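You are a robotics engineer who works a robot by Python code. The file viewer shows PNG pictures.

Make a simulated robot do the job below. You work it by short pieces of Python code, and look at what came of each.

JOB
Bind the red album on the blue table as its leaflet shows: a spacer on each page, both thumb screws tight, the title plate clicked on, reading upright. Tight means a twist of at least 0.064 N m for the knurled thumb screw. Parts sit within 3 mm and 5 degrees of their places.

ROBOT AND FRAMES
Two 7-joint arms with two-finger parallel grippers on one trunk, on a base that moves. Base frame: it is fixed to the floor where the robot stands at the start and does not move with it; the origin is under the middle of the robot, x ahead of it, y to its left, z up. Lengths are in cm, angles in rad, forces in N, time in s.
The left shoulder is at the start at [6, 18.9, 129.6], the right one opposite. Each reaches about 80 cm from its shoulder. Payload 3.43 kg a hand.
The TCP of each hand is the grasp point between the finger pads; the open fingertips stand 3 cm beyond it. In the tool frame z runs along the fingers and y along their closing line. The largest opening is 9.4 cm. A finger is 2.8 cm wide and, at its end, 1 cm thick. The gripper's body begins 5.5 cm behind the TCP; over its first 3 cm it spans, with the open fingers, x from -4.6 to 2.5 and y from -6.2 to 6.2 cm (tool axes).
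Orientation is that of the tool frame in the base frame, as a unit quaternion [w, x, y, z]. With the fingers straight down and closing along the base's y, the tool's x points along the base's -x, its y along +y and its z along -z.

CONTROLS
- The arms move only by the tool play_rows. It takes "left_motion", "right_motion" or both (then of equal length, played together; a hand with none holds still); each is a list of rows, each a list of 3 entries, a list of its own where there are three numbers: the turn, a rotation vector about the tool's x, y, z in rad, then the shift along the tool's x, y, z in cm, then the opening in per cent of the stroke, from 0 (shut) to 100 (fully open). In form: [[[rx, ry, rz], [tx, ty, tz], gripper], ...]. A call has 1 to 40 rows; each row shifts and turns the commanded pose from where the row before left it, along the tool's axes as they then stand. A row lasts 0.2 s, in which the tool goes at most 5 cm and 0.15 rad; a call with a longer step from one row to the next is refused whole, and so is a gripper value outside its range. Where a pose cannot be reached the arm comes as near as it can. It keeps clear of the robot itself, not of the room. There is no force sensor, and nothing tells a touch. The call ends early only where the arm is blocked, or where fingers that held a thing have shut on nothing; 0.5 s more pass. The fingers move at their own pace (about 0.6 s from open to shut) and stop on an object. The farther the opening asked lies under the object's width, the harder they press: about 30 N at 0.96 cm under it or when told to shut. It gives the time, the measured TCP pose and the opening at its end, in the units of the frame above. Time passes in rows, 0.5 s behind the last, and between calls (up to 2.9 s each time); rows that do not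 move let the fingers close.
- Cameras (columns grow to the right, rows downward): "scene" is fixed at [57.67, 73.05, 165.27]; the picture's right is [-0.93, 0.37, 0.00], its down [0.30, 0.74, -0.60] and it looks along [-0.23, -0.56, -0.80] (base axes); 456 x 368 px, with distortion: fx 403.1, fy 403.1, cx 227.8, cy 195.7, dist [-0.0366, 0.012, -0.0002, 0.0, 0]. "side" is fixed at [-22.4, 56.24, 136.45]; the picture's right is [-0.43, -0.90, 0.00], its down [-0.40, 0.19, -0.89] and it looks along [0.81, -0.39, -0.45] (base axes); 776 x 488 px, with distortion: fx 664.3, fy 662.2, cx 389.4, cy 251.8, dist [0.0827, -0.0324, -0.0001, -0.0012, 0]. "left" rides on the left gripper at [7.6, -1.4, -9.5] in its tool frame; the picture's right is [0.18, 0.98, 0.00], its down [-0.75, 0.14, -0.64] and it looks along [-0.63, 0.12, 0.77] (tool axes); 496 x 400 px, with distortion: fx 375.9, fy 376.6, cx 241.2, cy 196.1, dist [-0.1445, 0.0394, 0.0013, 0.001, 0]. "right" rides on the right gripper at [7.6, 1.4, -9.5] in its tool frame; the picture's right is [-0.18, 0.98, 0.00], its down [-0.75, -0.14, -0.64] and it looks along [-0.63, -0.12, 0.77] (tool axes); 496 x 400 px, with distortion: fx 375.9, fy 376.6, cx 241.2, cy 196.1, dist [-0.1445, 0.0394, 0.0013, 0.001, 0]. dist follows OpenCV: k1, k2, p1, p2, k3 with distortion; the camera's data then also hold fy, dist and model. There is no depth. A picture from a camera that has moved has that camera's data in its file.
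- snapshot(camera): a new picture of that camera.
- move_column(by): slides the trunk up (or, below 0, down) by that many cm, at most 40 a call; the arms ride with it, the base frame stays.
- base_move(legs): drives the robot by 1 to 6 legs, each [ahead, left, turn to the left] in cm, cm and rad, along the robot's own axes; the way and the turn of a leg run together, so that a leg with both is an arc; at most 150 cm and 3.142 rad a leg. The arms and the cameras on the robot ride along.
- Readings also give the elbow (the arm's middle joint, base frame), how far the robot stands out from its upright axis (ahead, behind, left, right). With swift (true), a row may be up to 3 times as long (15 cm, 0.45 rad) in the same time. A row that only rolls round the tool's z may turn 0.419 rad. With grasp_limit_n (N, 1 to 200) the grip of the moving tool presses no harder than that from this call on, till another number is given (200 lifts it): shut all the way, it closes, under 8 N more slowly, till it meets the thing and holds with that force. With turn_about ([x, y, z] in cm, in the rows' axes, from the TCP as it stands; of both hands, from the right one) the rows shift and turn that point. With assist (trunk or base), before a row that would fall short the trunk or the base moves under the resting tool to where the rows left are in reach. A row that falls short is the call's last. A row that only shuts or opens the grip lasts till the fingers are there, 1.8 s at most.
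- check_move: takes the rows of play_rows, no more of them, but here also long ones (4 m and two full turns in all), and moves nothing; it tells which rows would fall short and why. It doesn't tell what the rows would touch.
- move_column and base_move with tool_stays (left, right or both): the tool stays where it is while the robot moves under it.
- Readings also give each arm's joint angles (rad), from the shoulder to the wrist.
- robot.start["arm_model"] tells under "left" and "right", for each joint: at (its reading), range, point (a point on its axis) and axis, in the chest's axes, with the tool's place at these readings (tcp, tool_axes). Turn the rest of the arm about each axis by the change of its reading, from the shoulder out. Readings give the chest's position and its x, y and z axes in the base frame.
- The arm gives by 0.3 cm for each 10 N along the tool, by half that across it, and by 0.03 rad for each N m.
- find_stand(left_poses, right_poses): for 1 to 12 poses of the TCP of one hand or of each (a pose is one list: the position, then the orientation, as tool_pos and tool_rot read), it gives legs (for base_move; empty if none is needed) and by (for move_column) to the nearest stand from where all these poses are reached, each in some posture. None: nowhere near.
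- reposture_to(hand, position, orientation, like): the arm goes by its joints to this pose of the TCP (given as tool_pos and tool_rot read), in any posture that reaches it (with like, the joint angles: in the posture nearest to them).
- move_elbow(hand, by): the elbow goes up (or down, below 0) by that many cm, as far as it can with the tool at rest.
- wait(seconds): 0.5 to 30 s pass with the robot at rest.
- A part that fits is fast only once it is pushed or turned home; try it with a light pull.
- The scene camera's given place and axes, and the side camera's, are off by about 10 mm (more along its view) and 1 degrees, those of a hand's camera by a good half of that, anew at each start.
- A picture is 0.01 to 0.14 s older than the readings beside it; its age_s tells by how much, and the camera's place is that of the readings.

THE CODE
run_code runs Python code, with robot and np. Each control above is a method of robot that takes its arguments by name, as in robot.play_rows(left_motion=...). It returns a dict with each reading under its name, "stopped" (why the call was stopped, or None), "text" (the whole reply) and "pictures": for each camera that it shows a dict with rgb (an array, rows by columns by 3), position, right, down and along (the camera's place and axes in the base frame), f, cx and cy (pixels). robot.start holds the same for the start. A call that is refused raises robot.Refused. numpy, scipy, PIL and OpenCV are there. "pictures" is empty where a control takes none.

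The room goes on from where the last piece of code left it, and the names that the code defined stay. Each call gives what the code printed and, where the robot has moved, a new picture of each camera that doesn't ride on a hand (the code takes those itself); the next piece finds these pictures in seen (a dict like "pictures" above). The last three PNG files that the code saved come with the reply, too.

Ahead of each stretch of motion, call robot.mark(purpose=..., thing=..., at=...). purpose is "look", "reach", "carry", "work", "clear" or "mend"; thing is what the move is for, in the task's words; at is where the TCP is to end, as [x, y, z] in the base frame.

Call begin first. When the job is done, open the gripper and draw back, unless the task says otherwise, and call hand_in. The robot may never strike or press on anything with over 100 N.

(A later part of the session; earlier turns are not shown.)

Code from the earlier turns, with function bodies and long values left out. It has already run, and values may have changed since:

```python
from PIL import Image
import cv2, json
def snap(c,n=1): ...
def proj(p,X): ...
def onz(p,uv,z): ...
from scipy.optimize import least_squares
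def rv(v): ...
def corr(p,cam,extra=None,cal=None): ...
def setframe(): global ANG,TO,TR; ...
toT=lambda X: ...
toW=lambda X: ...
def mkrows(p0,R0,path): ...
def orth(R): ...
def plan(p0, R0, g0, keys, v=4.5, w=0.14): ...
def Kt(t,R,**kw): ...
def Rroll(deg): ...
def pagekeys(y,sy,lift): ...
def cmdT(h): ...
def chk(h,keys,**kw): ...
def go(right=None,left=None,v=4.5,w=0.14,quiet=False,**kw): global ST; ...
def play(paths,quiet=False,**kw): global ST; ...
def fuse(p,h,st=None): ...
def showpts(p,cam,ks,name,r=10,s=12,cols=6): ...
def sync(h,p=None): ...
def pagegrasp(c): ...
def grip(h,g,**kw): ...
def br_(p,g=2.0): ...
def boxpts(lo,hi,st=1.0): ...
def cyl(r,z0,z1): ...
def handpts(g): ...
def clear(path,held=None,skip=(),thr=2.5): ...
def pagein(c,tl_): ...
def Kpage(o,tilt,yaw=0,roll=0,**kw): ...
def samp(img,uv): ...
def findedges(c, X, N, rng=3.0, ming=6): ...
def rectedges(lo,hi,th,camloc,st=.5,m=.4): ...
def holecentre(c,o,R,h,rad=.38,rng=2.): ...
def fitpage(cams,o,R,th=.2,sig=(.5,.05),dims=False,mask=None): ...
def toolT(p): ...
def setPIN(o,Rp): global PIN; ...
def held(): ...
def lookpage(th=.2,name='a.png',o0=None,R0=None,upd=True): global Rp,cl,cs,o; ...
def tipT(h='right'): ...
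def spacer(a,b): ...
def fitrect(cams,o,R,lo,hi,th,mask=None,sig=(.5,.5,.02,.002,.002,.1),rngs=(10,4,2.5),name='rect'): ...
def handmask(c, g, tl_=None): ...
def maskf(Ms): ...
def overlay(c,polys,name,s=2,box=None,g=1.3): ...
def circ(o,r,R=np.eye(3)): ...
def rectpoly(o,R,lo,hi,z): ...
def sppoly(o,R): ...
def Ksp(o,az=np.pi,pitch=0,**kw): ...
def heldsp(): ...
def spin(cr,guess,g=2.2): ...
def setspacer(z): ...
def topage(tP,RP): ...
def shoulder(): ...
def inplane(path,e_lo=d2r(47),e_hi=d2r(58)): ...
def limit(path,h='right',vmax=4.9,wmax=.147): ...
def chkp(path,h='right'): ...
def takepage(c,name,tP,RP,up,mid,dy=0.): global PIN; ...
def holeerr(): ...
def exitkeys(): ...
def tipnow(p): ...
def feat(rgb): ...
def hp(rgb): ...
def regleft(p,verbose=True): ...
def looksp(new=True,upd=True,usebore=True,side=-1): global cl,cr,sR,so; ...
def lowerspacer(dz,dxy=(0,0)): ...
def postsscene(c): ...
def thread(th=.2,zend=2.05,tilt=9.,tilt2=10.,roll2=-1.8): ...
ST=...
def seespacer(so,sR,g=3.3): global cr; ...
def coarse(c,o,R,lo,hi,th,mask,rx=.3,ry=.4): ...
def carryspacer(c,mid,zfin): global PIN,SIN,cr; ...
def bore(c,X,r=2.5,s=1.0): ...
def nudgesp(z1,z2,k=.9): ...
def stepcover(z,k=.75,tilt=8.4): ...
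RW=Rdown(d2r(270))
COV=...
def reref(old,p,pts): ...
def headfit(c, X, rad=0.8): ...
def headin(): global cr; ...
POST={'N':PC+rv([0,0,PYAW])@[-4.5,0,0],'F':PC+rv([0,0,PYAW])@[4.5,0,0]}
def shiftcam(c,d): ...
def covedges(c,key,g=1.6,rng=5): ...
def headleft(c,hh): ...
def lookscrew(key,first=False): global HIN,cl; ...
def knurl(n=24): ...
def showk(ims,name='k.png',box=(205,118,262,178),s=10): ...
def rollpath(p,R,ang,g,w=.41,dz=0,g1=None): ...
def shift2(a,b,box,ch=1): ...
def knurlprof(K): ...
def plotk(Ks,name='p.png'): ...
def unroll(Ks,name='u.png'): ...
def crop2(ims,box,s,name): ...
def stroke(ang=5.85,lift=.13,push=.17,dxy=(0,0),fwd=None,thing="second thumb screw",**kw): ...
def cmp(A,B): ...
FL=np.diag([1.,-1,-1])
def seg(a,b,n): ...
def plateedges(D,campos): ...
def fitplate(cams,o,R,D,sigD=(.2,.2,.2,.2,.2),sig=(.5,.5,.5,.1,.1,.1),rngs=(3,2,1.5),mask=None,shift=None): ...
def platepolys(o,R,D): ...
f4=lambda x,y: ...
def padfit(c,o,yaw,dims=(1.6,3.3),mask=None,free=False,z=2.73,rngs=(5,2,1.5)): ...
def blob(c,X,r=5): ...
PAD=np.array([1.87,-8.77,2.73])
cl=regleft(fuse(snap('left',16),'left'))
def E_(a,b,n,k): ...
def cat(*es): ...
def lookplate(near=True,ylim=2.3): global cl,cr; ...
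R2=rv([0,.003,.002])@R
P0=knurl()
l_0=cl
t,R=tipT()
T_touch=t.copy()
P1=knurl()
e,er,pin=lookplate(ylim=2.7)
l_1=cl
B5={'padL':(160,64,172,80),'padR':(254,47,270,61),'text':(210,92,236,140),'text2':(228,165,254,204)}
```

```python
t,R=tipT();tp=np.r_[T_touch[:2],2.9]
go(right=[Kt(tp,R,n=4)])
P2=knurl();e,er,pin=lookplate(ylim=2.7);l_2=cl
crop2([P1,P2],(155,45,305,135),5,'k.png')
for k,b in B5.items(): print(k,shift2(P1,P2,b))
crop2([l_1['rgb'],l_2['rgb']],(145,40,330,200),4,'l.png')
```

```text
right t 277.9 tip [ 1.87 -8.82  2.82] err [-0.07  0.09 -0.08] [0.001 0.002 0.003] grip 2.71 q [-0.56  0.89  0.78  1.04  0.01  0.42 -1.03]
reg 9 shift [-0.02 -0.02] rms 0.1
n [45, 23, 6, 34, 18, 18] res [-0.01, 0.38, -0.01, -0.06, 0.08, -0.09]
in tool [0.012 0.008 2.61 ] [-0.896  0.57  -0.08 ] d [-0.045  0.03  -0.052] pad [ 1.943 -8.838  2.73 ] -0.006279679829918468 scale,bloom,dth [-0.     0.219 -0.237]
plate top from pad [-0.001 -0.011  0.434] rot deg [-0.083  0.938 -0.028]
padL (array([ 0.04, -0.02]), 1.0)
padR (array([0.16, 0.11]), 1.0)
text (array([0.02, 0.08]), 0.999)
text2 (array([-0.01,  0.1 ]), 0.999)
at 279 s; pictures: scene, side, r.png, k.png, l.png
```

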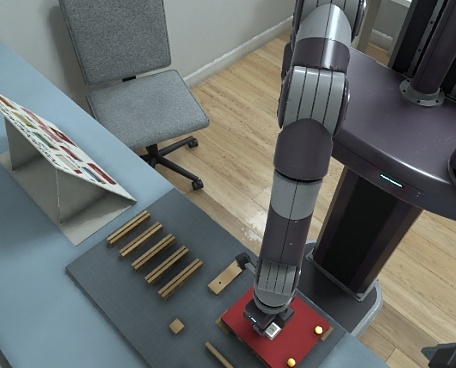

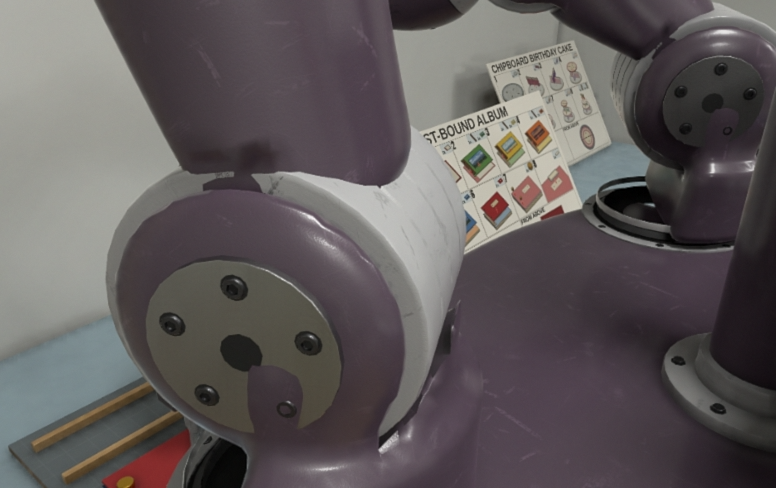

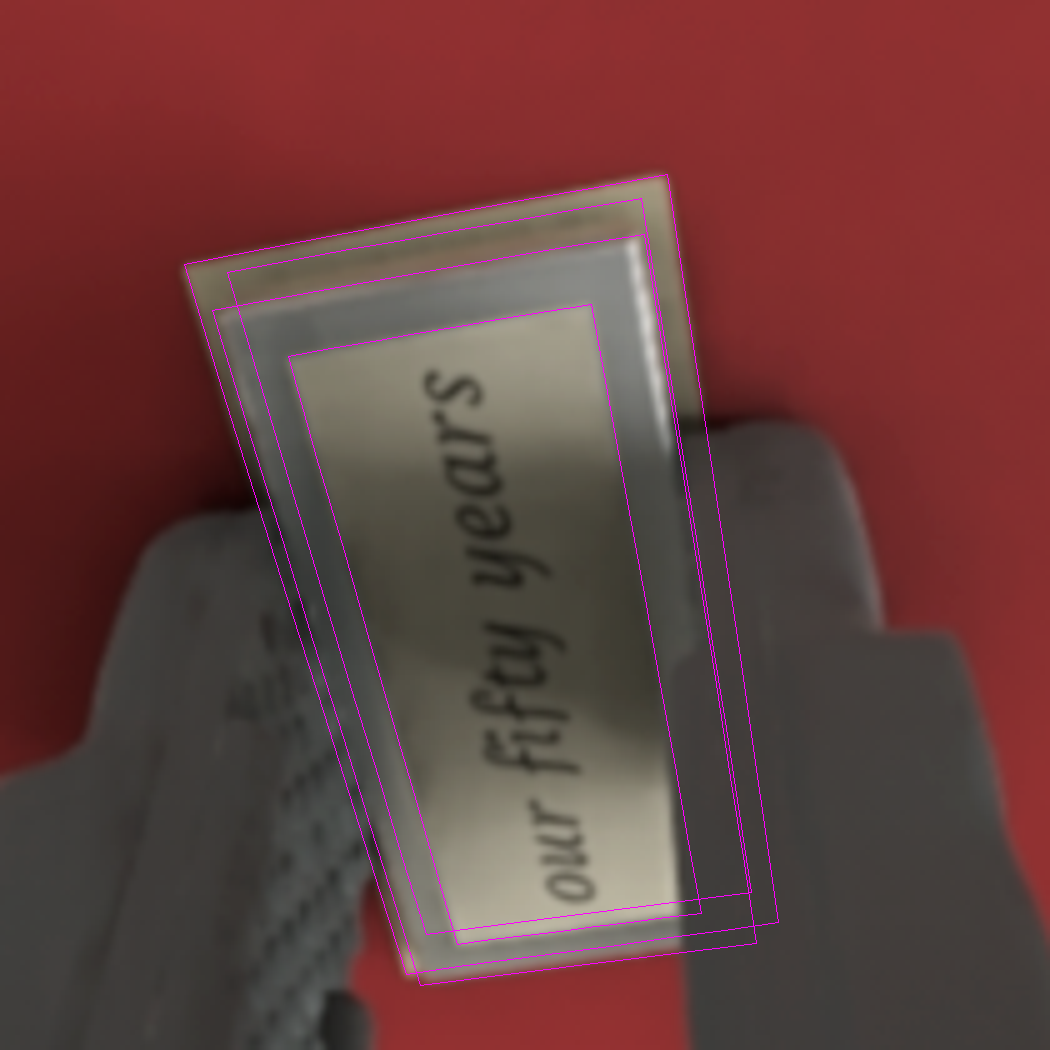

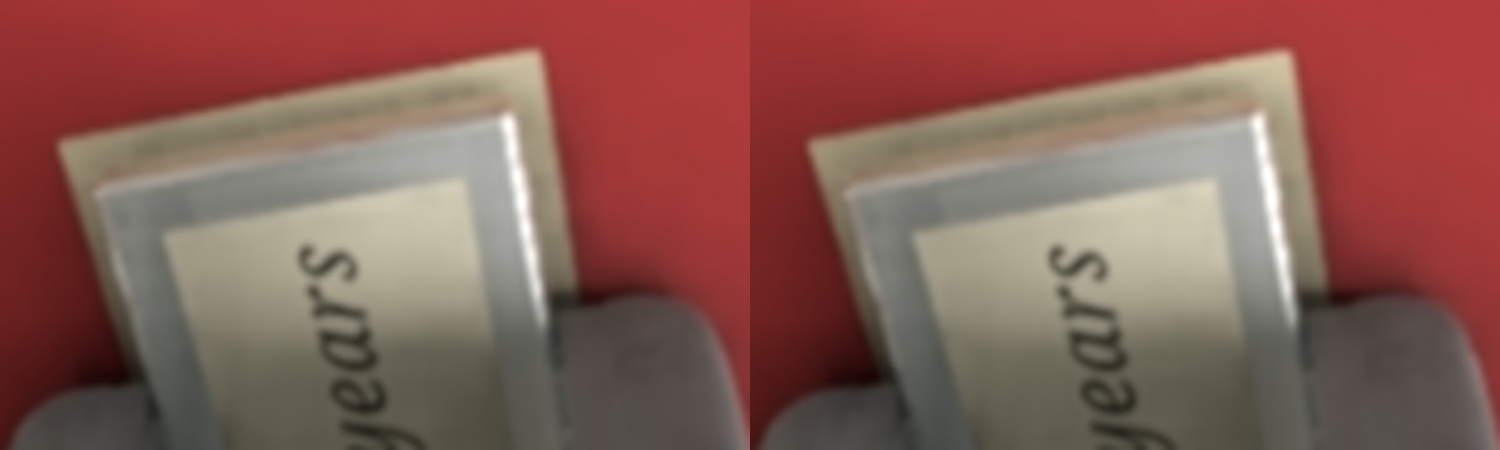

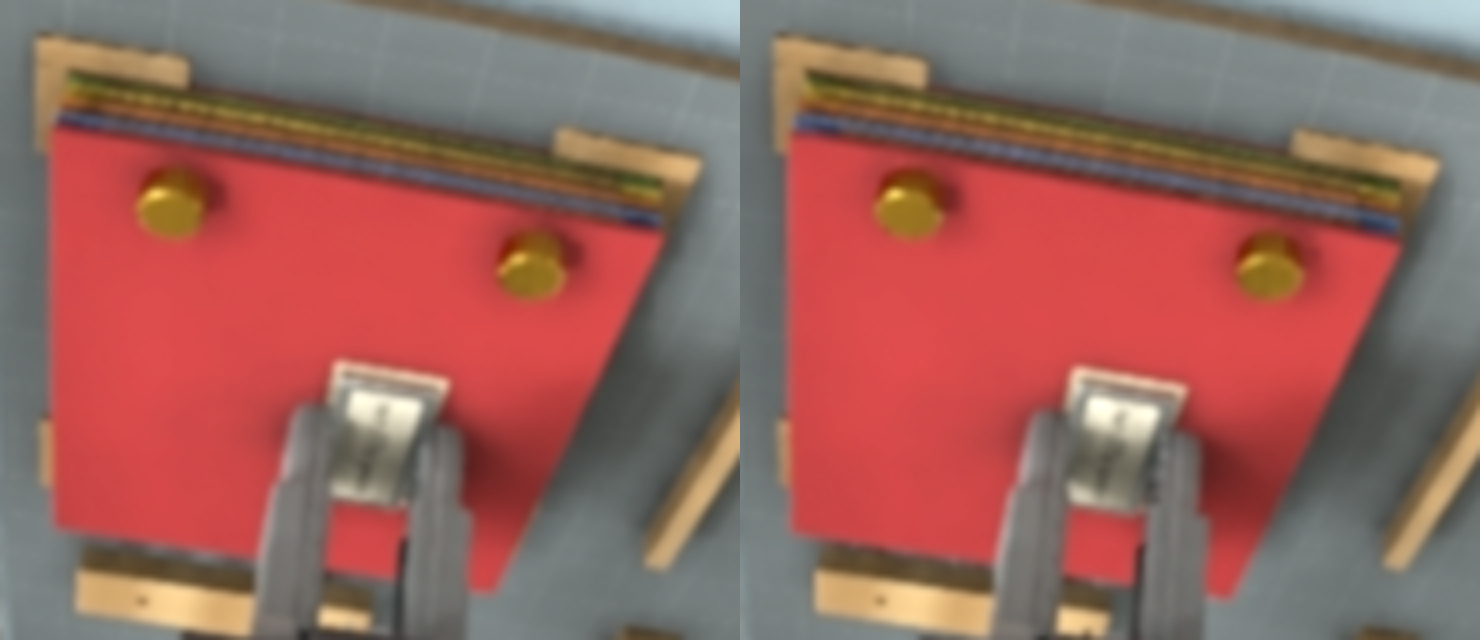

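```python
t,R=tipT()
go(right=[Kt(t+[0,0,.2],R,n=1)])
P3=knurl();e,er,pin=lookplate(ylim=2.7);l_3=cl
crop2([P1,P3],(155,45,305,135),5,'k.png')
for k,b in B5.items(): print(k,shift2(P1,P3,b))
crop2([l_2['rgb'],l_3['rgb']],(145,40,330,200),4,'l.png')
for k,b in {'plate':(226,126,260,150),'screwN':(176,80,200,102),'screwF':(266,95,290,118),'jigN':(150,45,196,58),'corner':(152,164,168,178),'cornerF':(262,180,276,194)}.items(): print(k,[shift2(l_0['rgb'],c['rgb'],b)[0].tolist() for c in(l_1,l_2,l_3)])
```

```text
right t 279.4 tip [ 1.96 -8.88  2.99] err [ 0.01  0.05 -0.11] [-0.008  0.001  0.006] grip 2.71 q [-0.56  0.88  0.78  1.05  0.    0.43 -1.02]
reg 9 shift [-0.09  0.04] rms 0.1
n [45, 22, 6, 34, 18, 18] res [0.0, 0.45, -0.01, -0.05, 0.04, -0.09]
in tool [0.023 0.01  2.593] [-0.989  0.587 -0.077] d [ 0.034 -0.219 -0.187] pad [ 2.024 -9.061  2.73 ] -0.004344769480241108 scale,bloom,dth [-0.002  0.295 -0.235]
plate top from pad [-0.003 -0.023  0.441] rot deg [-0.458  0.991 -0.078]
padL (array([0.05, 0.05]), 1.0)
padR (array([0.17, 0.11]), 1.0)
text (array([0.05, 0.11]), 0.999)
text2 (array([-0.05,  0.12]), 0.999)
plate [[0.4, -0.32], [-0.26, 1.21], [0.04, 2.64]]
screwN [[0.02, -0.07], [-0.36, 0.2], [0.15, 1.12]]
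screwF [[0.31, -0.07], [-0.52, 0.37], [-0.13, 1.47]]
jigN [[0.12, 0.0], [-0.4, 0.17], [-0.42, 0.15]]
corner [[0.26, -0.14], [-0.34, 1.25], [-0.33, 2.56]]
cornerF [[0.26, -0.51], [-0.43, 0.75], [-0.15, 2.3]]
at 280 s; pictures: scene, side, r.png, k.png, l.png
```

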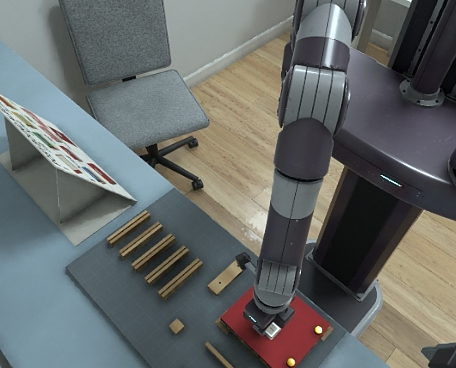

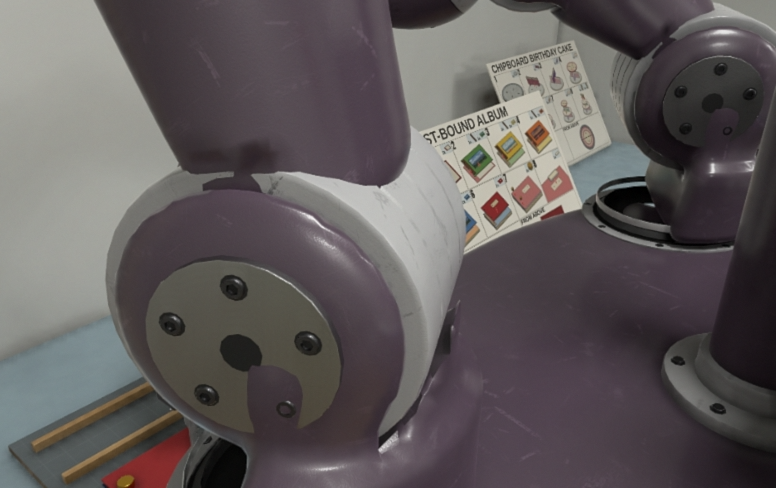

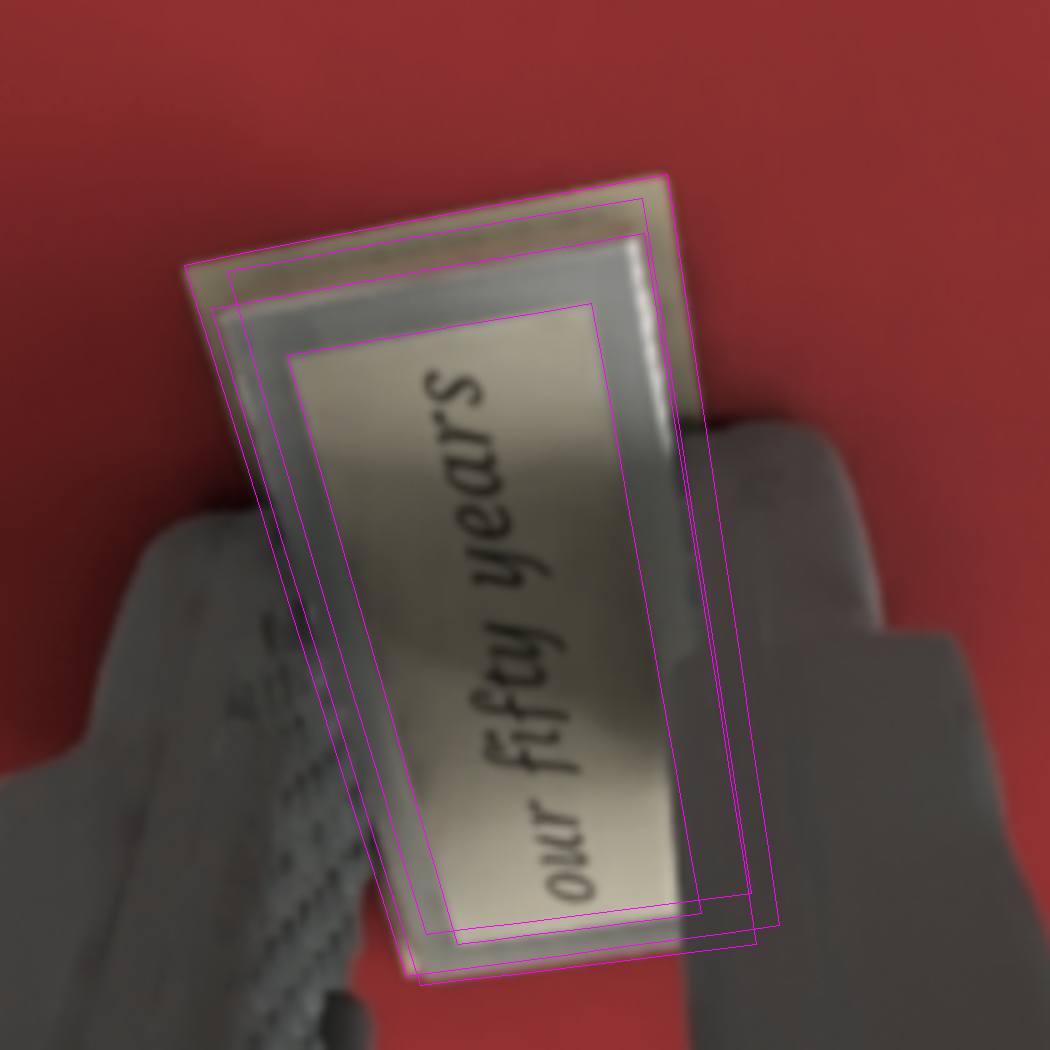

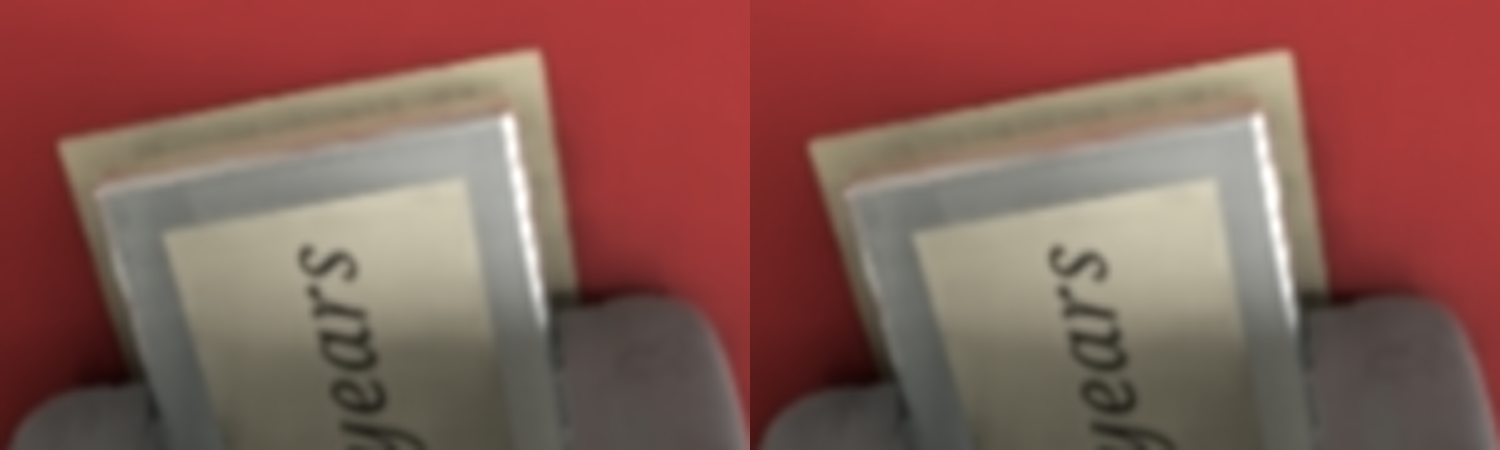

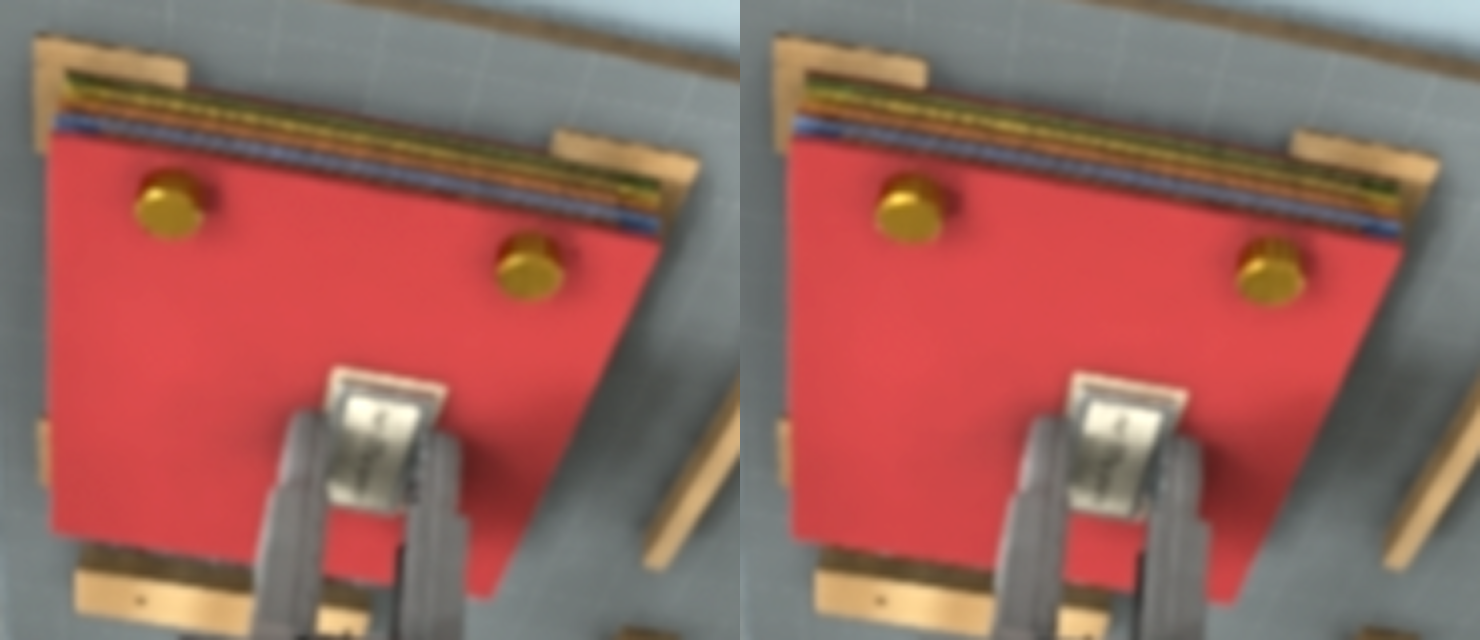

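```python
t,R=tipT();tn=np.r_[t[:2],2.66];END=np.array([0,-6.,16])
robot.mark(purpose="clear",thing="title plate",at=[float(v) for v in toW(END+[0,0,3])])
a=plan(*cmdT('right'),[Kt(tn,R,n=2)]);p=a[-1][0]
path=a+[(p,R,4.2)]+plan(p,R,4.2,[Kt(tn+[0,0,2],R,g=5,v=1.2),Kt(END,RW,g=9.4,v=3)])
print(robot.check_move(right_motion=mkrows(*cmdT('right')[:2],path))['text'])
play({'right':path})
cr=corr(fuse(snap('right',24),'right'),'right');cl=regleft(fuse(snap('left',24),'left'))
overlay(cr,[],'r.png',3,(0,0,496,300),g=1.1);overlay(cl,[],'l.png',6,(145,40,330,200),g=1.2)
```

```text
every row is in reach
right t 282.8 tip [-0.21 -5.93 16.11] err [-0.22  0.06  0.11] [ 0.002 -0.003  0.001] grip 9.4 q [-0.65  0.51  0.75  1.28 -0.    0.6  -0.93]
reg 10 shift [-0.01  0.1 ] rms 0.13
at 283 s; pictures: scene, side, r.png, l.png
```

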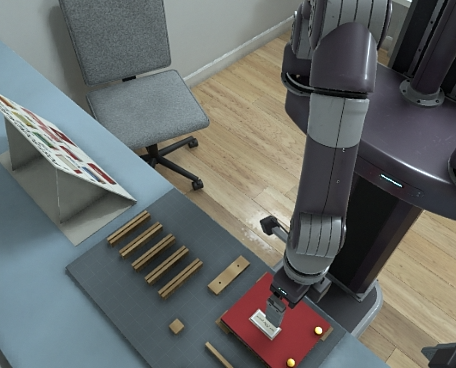

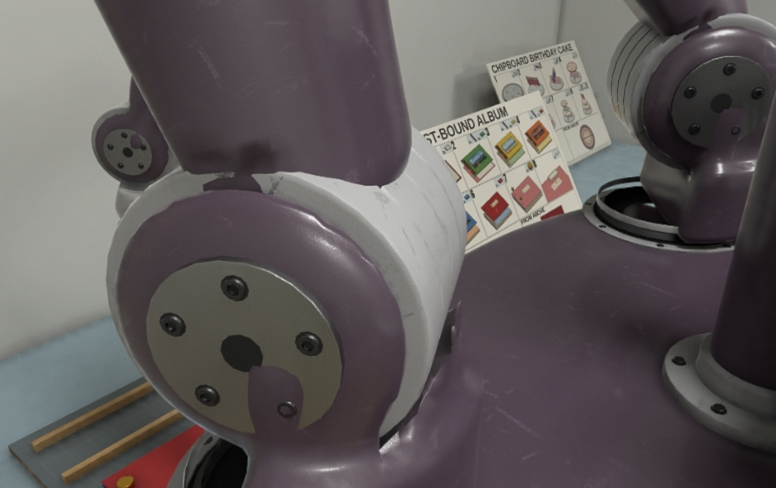

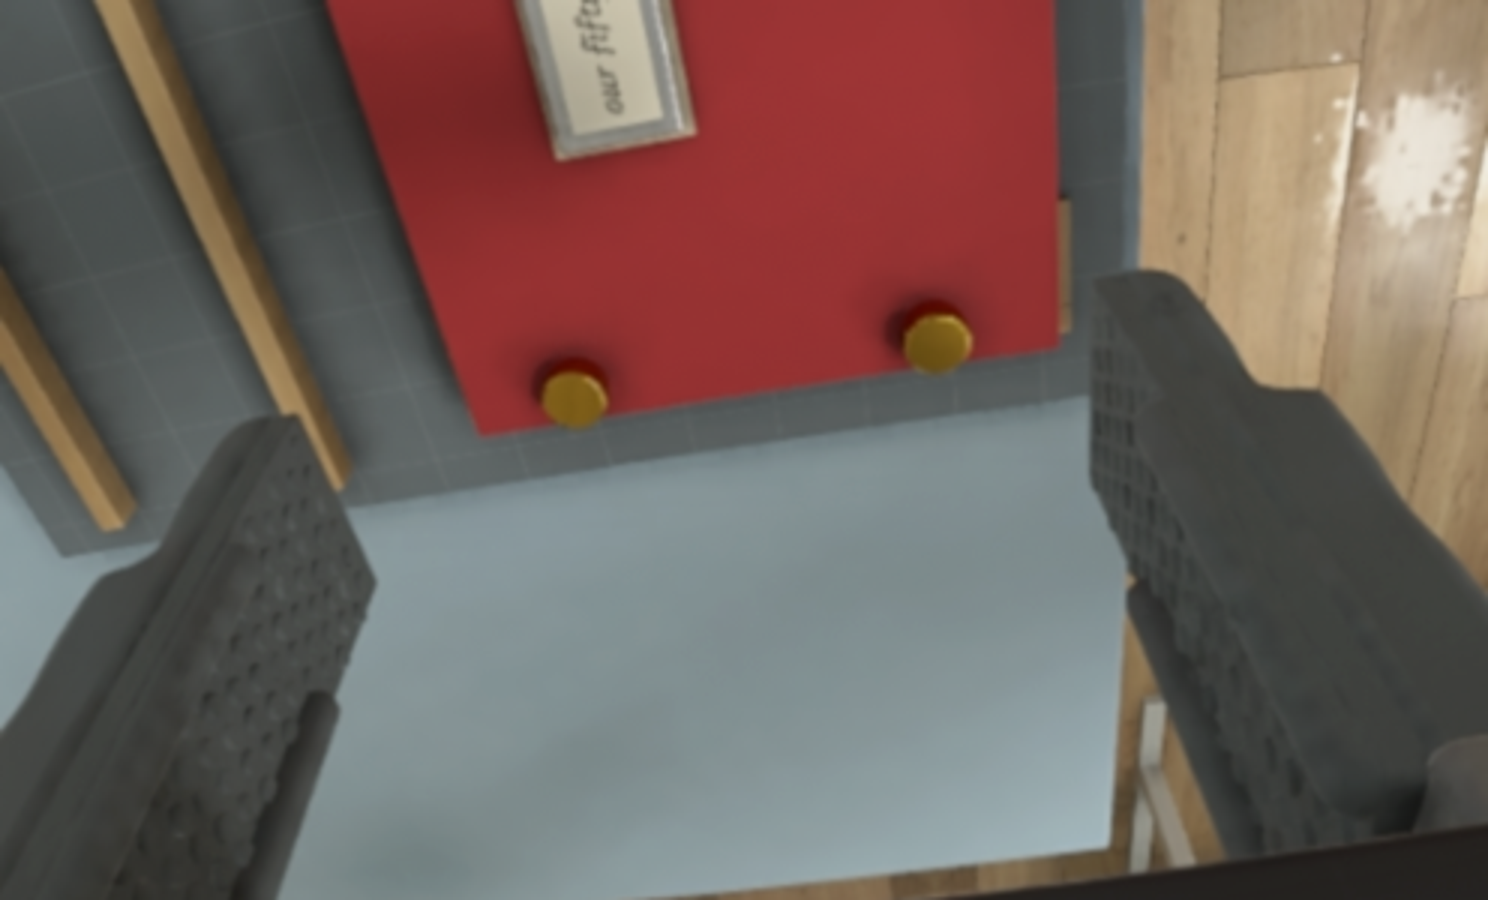

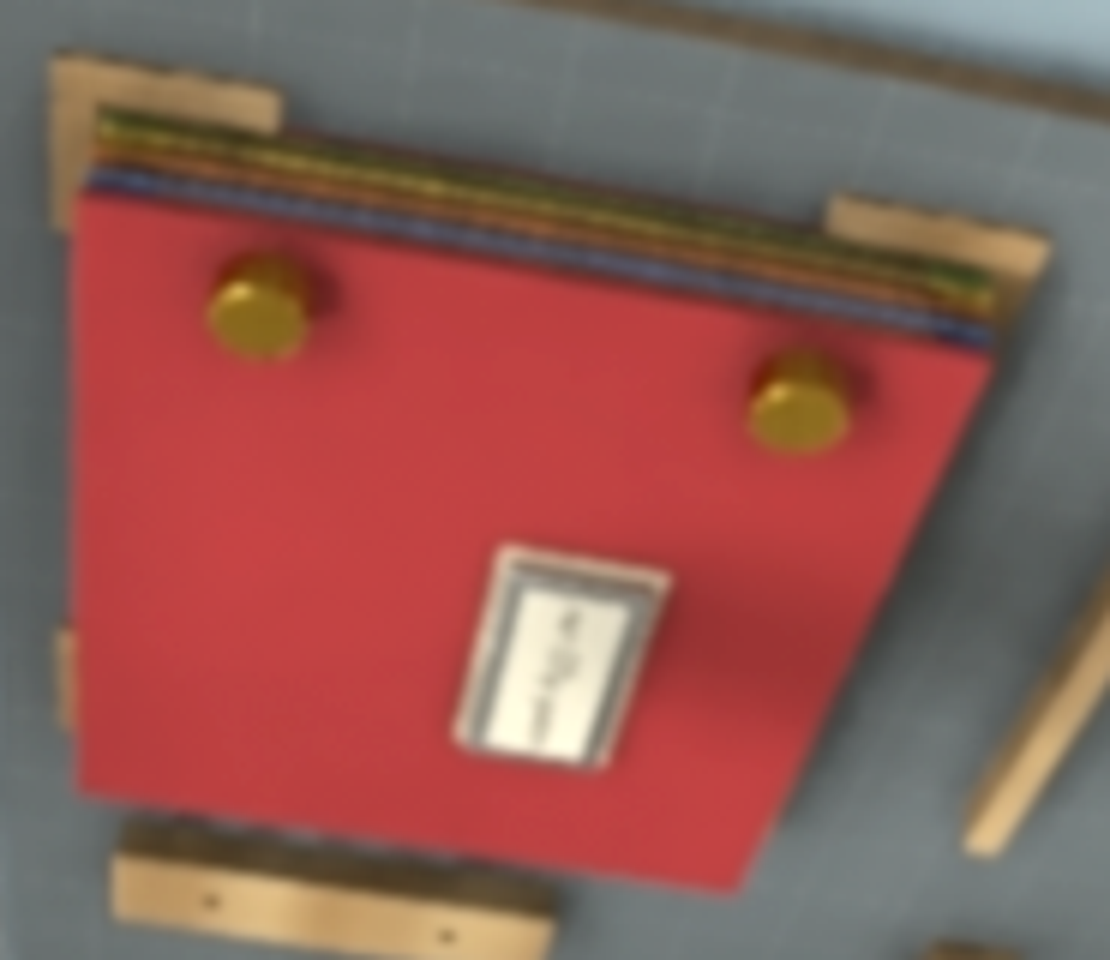

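```python
def headsil(c,X0,H=.8):
    # silhouette fit: bottom rim on the camera's side, top rim on the far side; gives xy for an assumed top height
    v=toT(c['position'])-X0;a0=np.arctan2(v[1],v[0]);an=a0+np.radians(np.linspace(-70,70,15));D=np.c_[np.cos(an),np.sin(an),0*an];D=np.r_[D,-D];T_=np.c_[-D[:,1],D[:,0],D[:,2]]
    X=.79*D;X[:15,2]=-H;d=np.zeros(3)
    for rng in(3,1.5):
        uv,n,ok=findedges(c,X+X0+d,np.stack([D,T_],1),rng,3)
        s=least_squares(lambda x:((proj(c,toW(X[ok]+X0+[x[0],x[1],0]))-uv[ok])*n[ok]).sum(1)+x[2],[0,0,0.],loss='soft_l1',f_scale=.3);d[:2]=s.x[:2]
    return d,s.x[2]
def spine(c,x0):
    X,N=E_([x0-2.6,1.05,2.73],[x0+2.6,1.05,2.73],[0,1,0],27);k=np.abs(X[:,0]-x0)>1.1;uv,n,ok=findedges(c,X[k],N[k],3 if c is cr else 1.5,3);return np.median(toT(onz(c,uv[ok],TO[2]+2.73))[:,1])
for k in'NF':
    X0=POST[k]+[0,0,3.53];dr,br=headsil(cr,X0);dl,bl=headsil(cl,X0);h,r_=headfit(cr,X0)
    vr=X0-toT(cr['position']);vr/=-vr[2];vl=X0-toT(cl['position']);vl/=-vl[2]
    print(k,'right',dr,br,h-X0,r_,'left',dl,bl,'spine r',spine(cr,X0[0]),'dz',(dr[1]-dl[1])/(vr[1]-vl[1]),vr,vl)
print(COV)
overlay(cr,[circ(POST[k]+[0,0,z],.8) for k in'NF' for z in(2.73,3.53)],'r.png',7,(150,85,365,155),g=1.1)
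```

```text
N right [-0.011  0.141  0.   ] 0.0018892008356378575 [0.013 0.147 0.   ] 0.8008744834124722 left [0.082 0.068 0.   ] 0.04702755039589859 spine r 1.124353492541702 dz 0.04682677452712013 [-0.109  0.537 -1.   ] [-0.085 -1.022 -1.   ]
F right [0.025 0.075 0.   ] -0.01846853288535009 [0.017 0.073 0.   ] 0.7971123136138548 left [0.095 0.026 0.   ] 0.248875976261885 spine r 1.0723600684769303 dz 0.03129739494830646 [ 0.259  0.538 -1.   ] [ 0.258 -1.021 -1.   ]
(array([-0.065, -0.05 ,  2.678]), array([[ 1.   ,  0.015,  0.005],
       [-0.015,  1.   , -0.012],
       [-0.005,  0.012,  1.   ]]))
at 283 s; pictures: r.png
```

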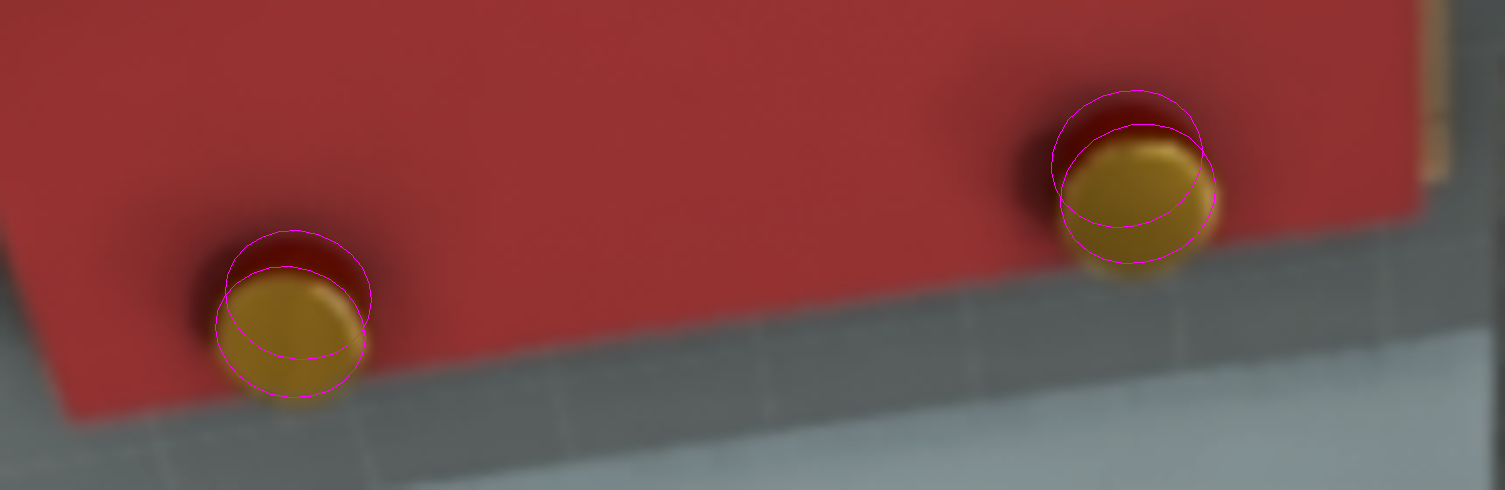

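```python
a=robot.start['pictures']['scene']['rgb'];b=snap('scene',16)['rgb']
Image.fromarray(cv2.resize(np.hstack([a,b]),None,fx=1.7,fy=1.7,interpolation=cv2.INTER_CUBIC)).save('s.png')
print(ST['left_grip_width'],ST['right_grip_width'],tipT('left')[0],tipT('right')[0])
```

```text
9.39 9.4 [-1.023 16.132 20.859] [-0. -6. 16.]
at 283 s; pictures: s.png
```

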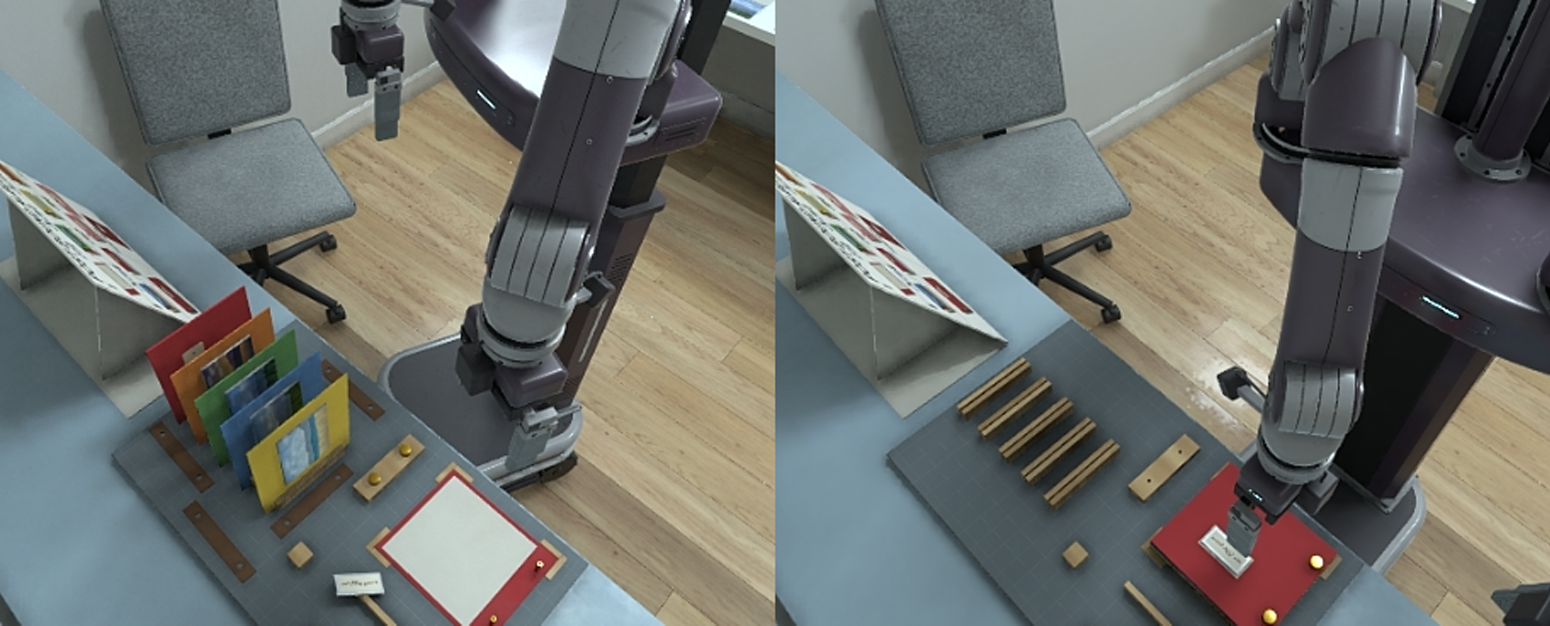

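Request:
hand_in()

```text
Handed in.
```

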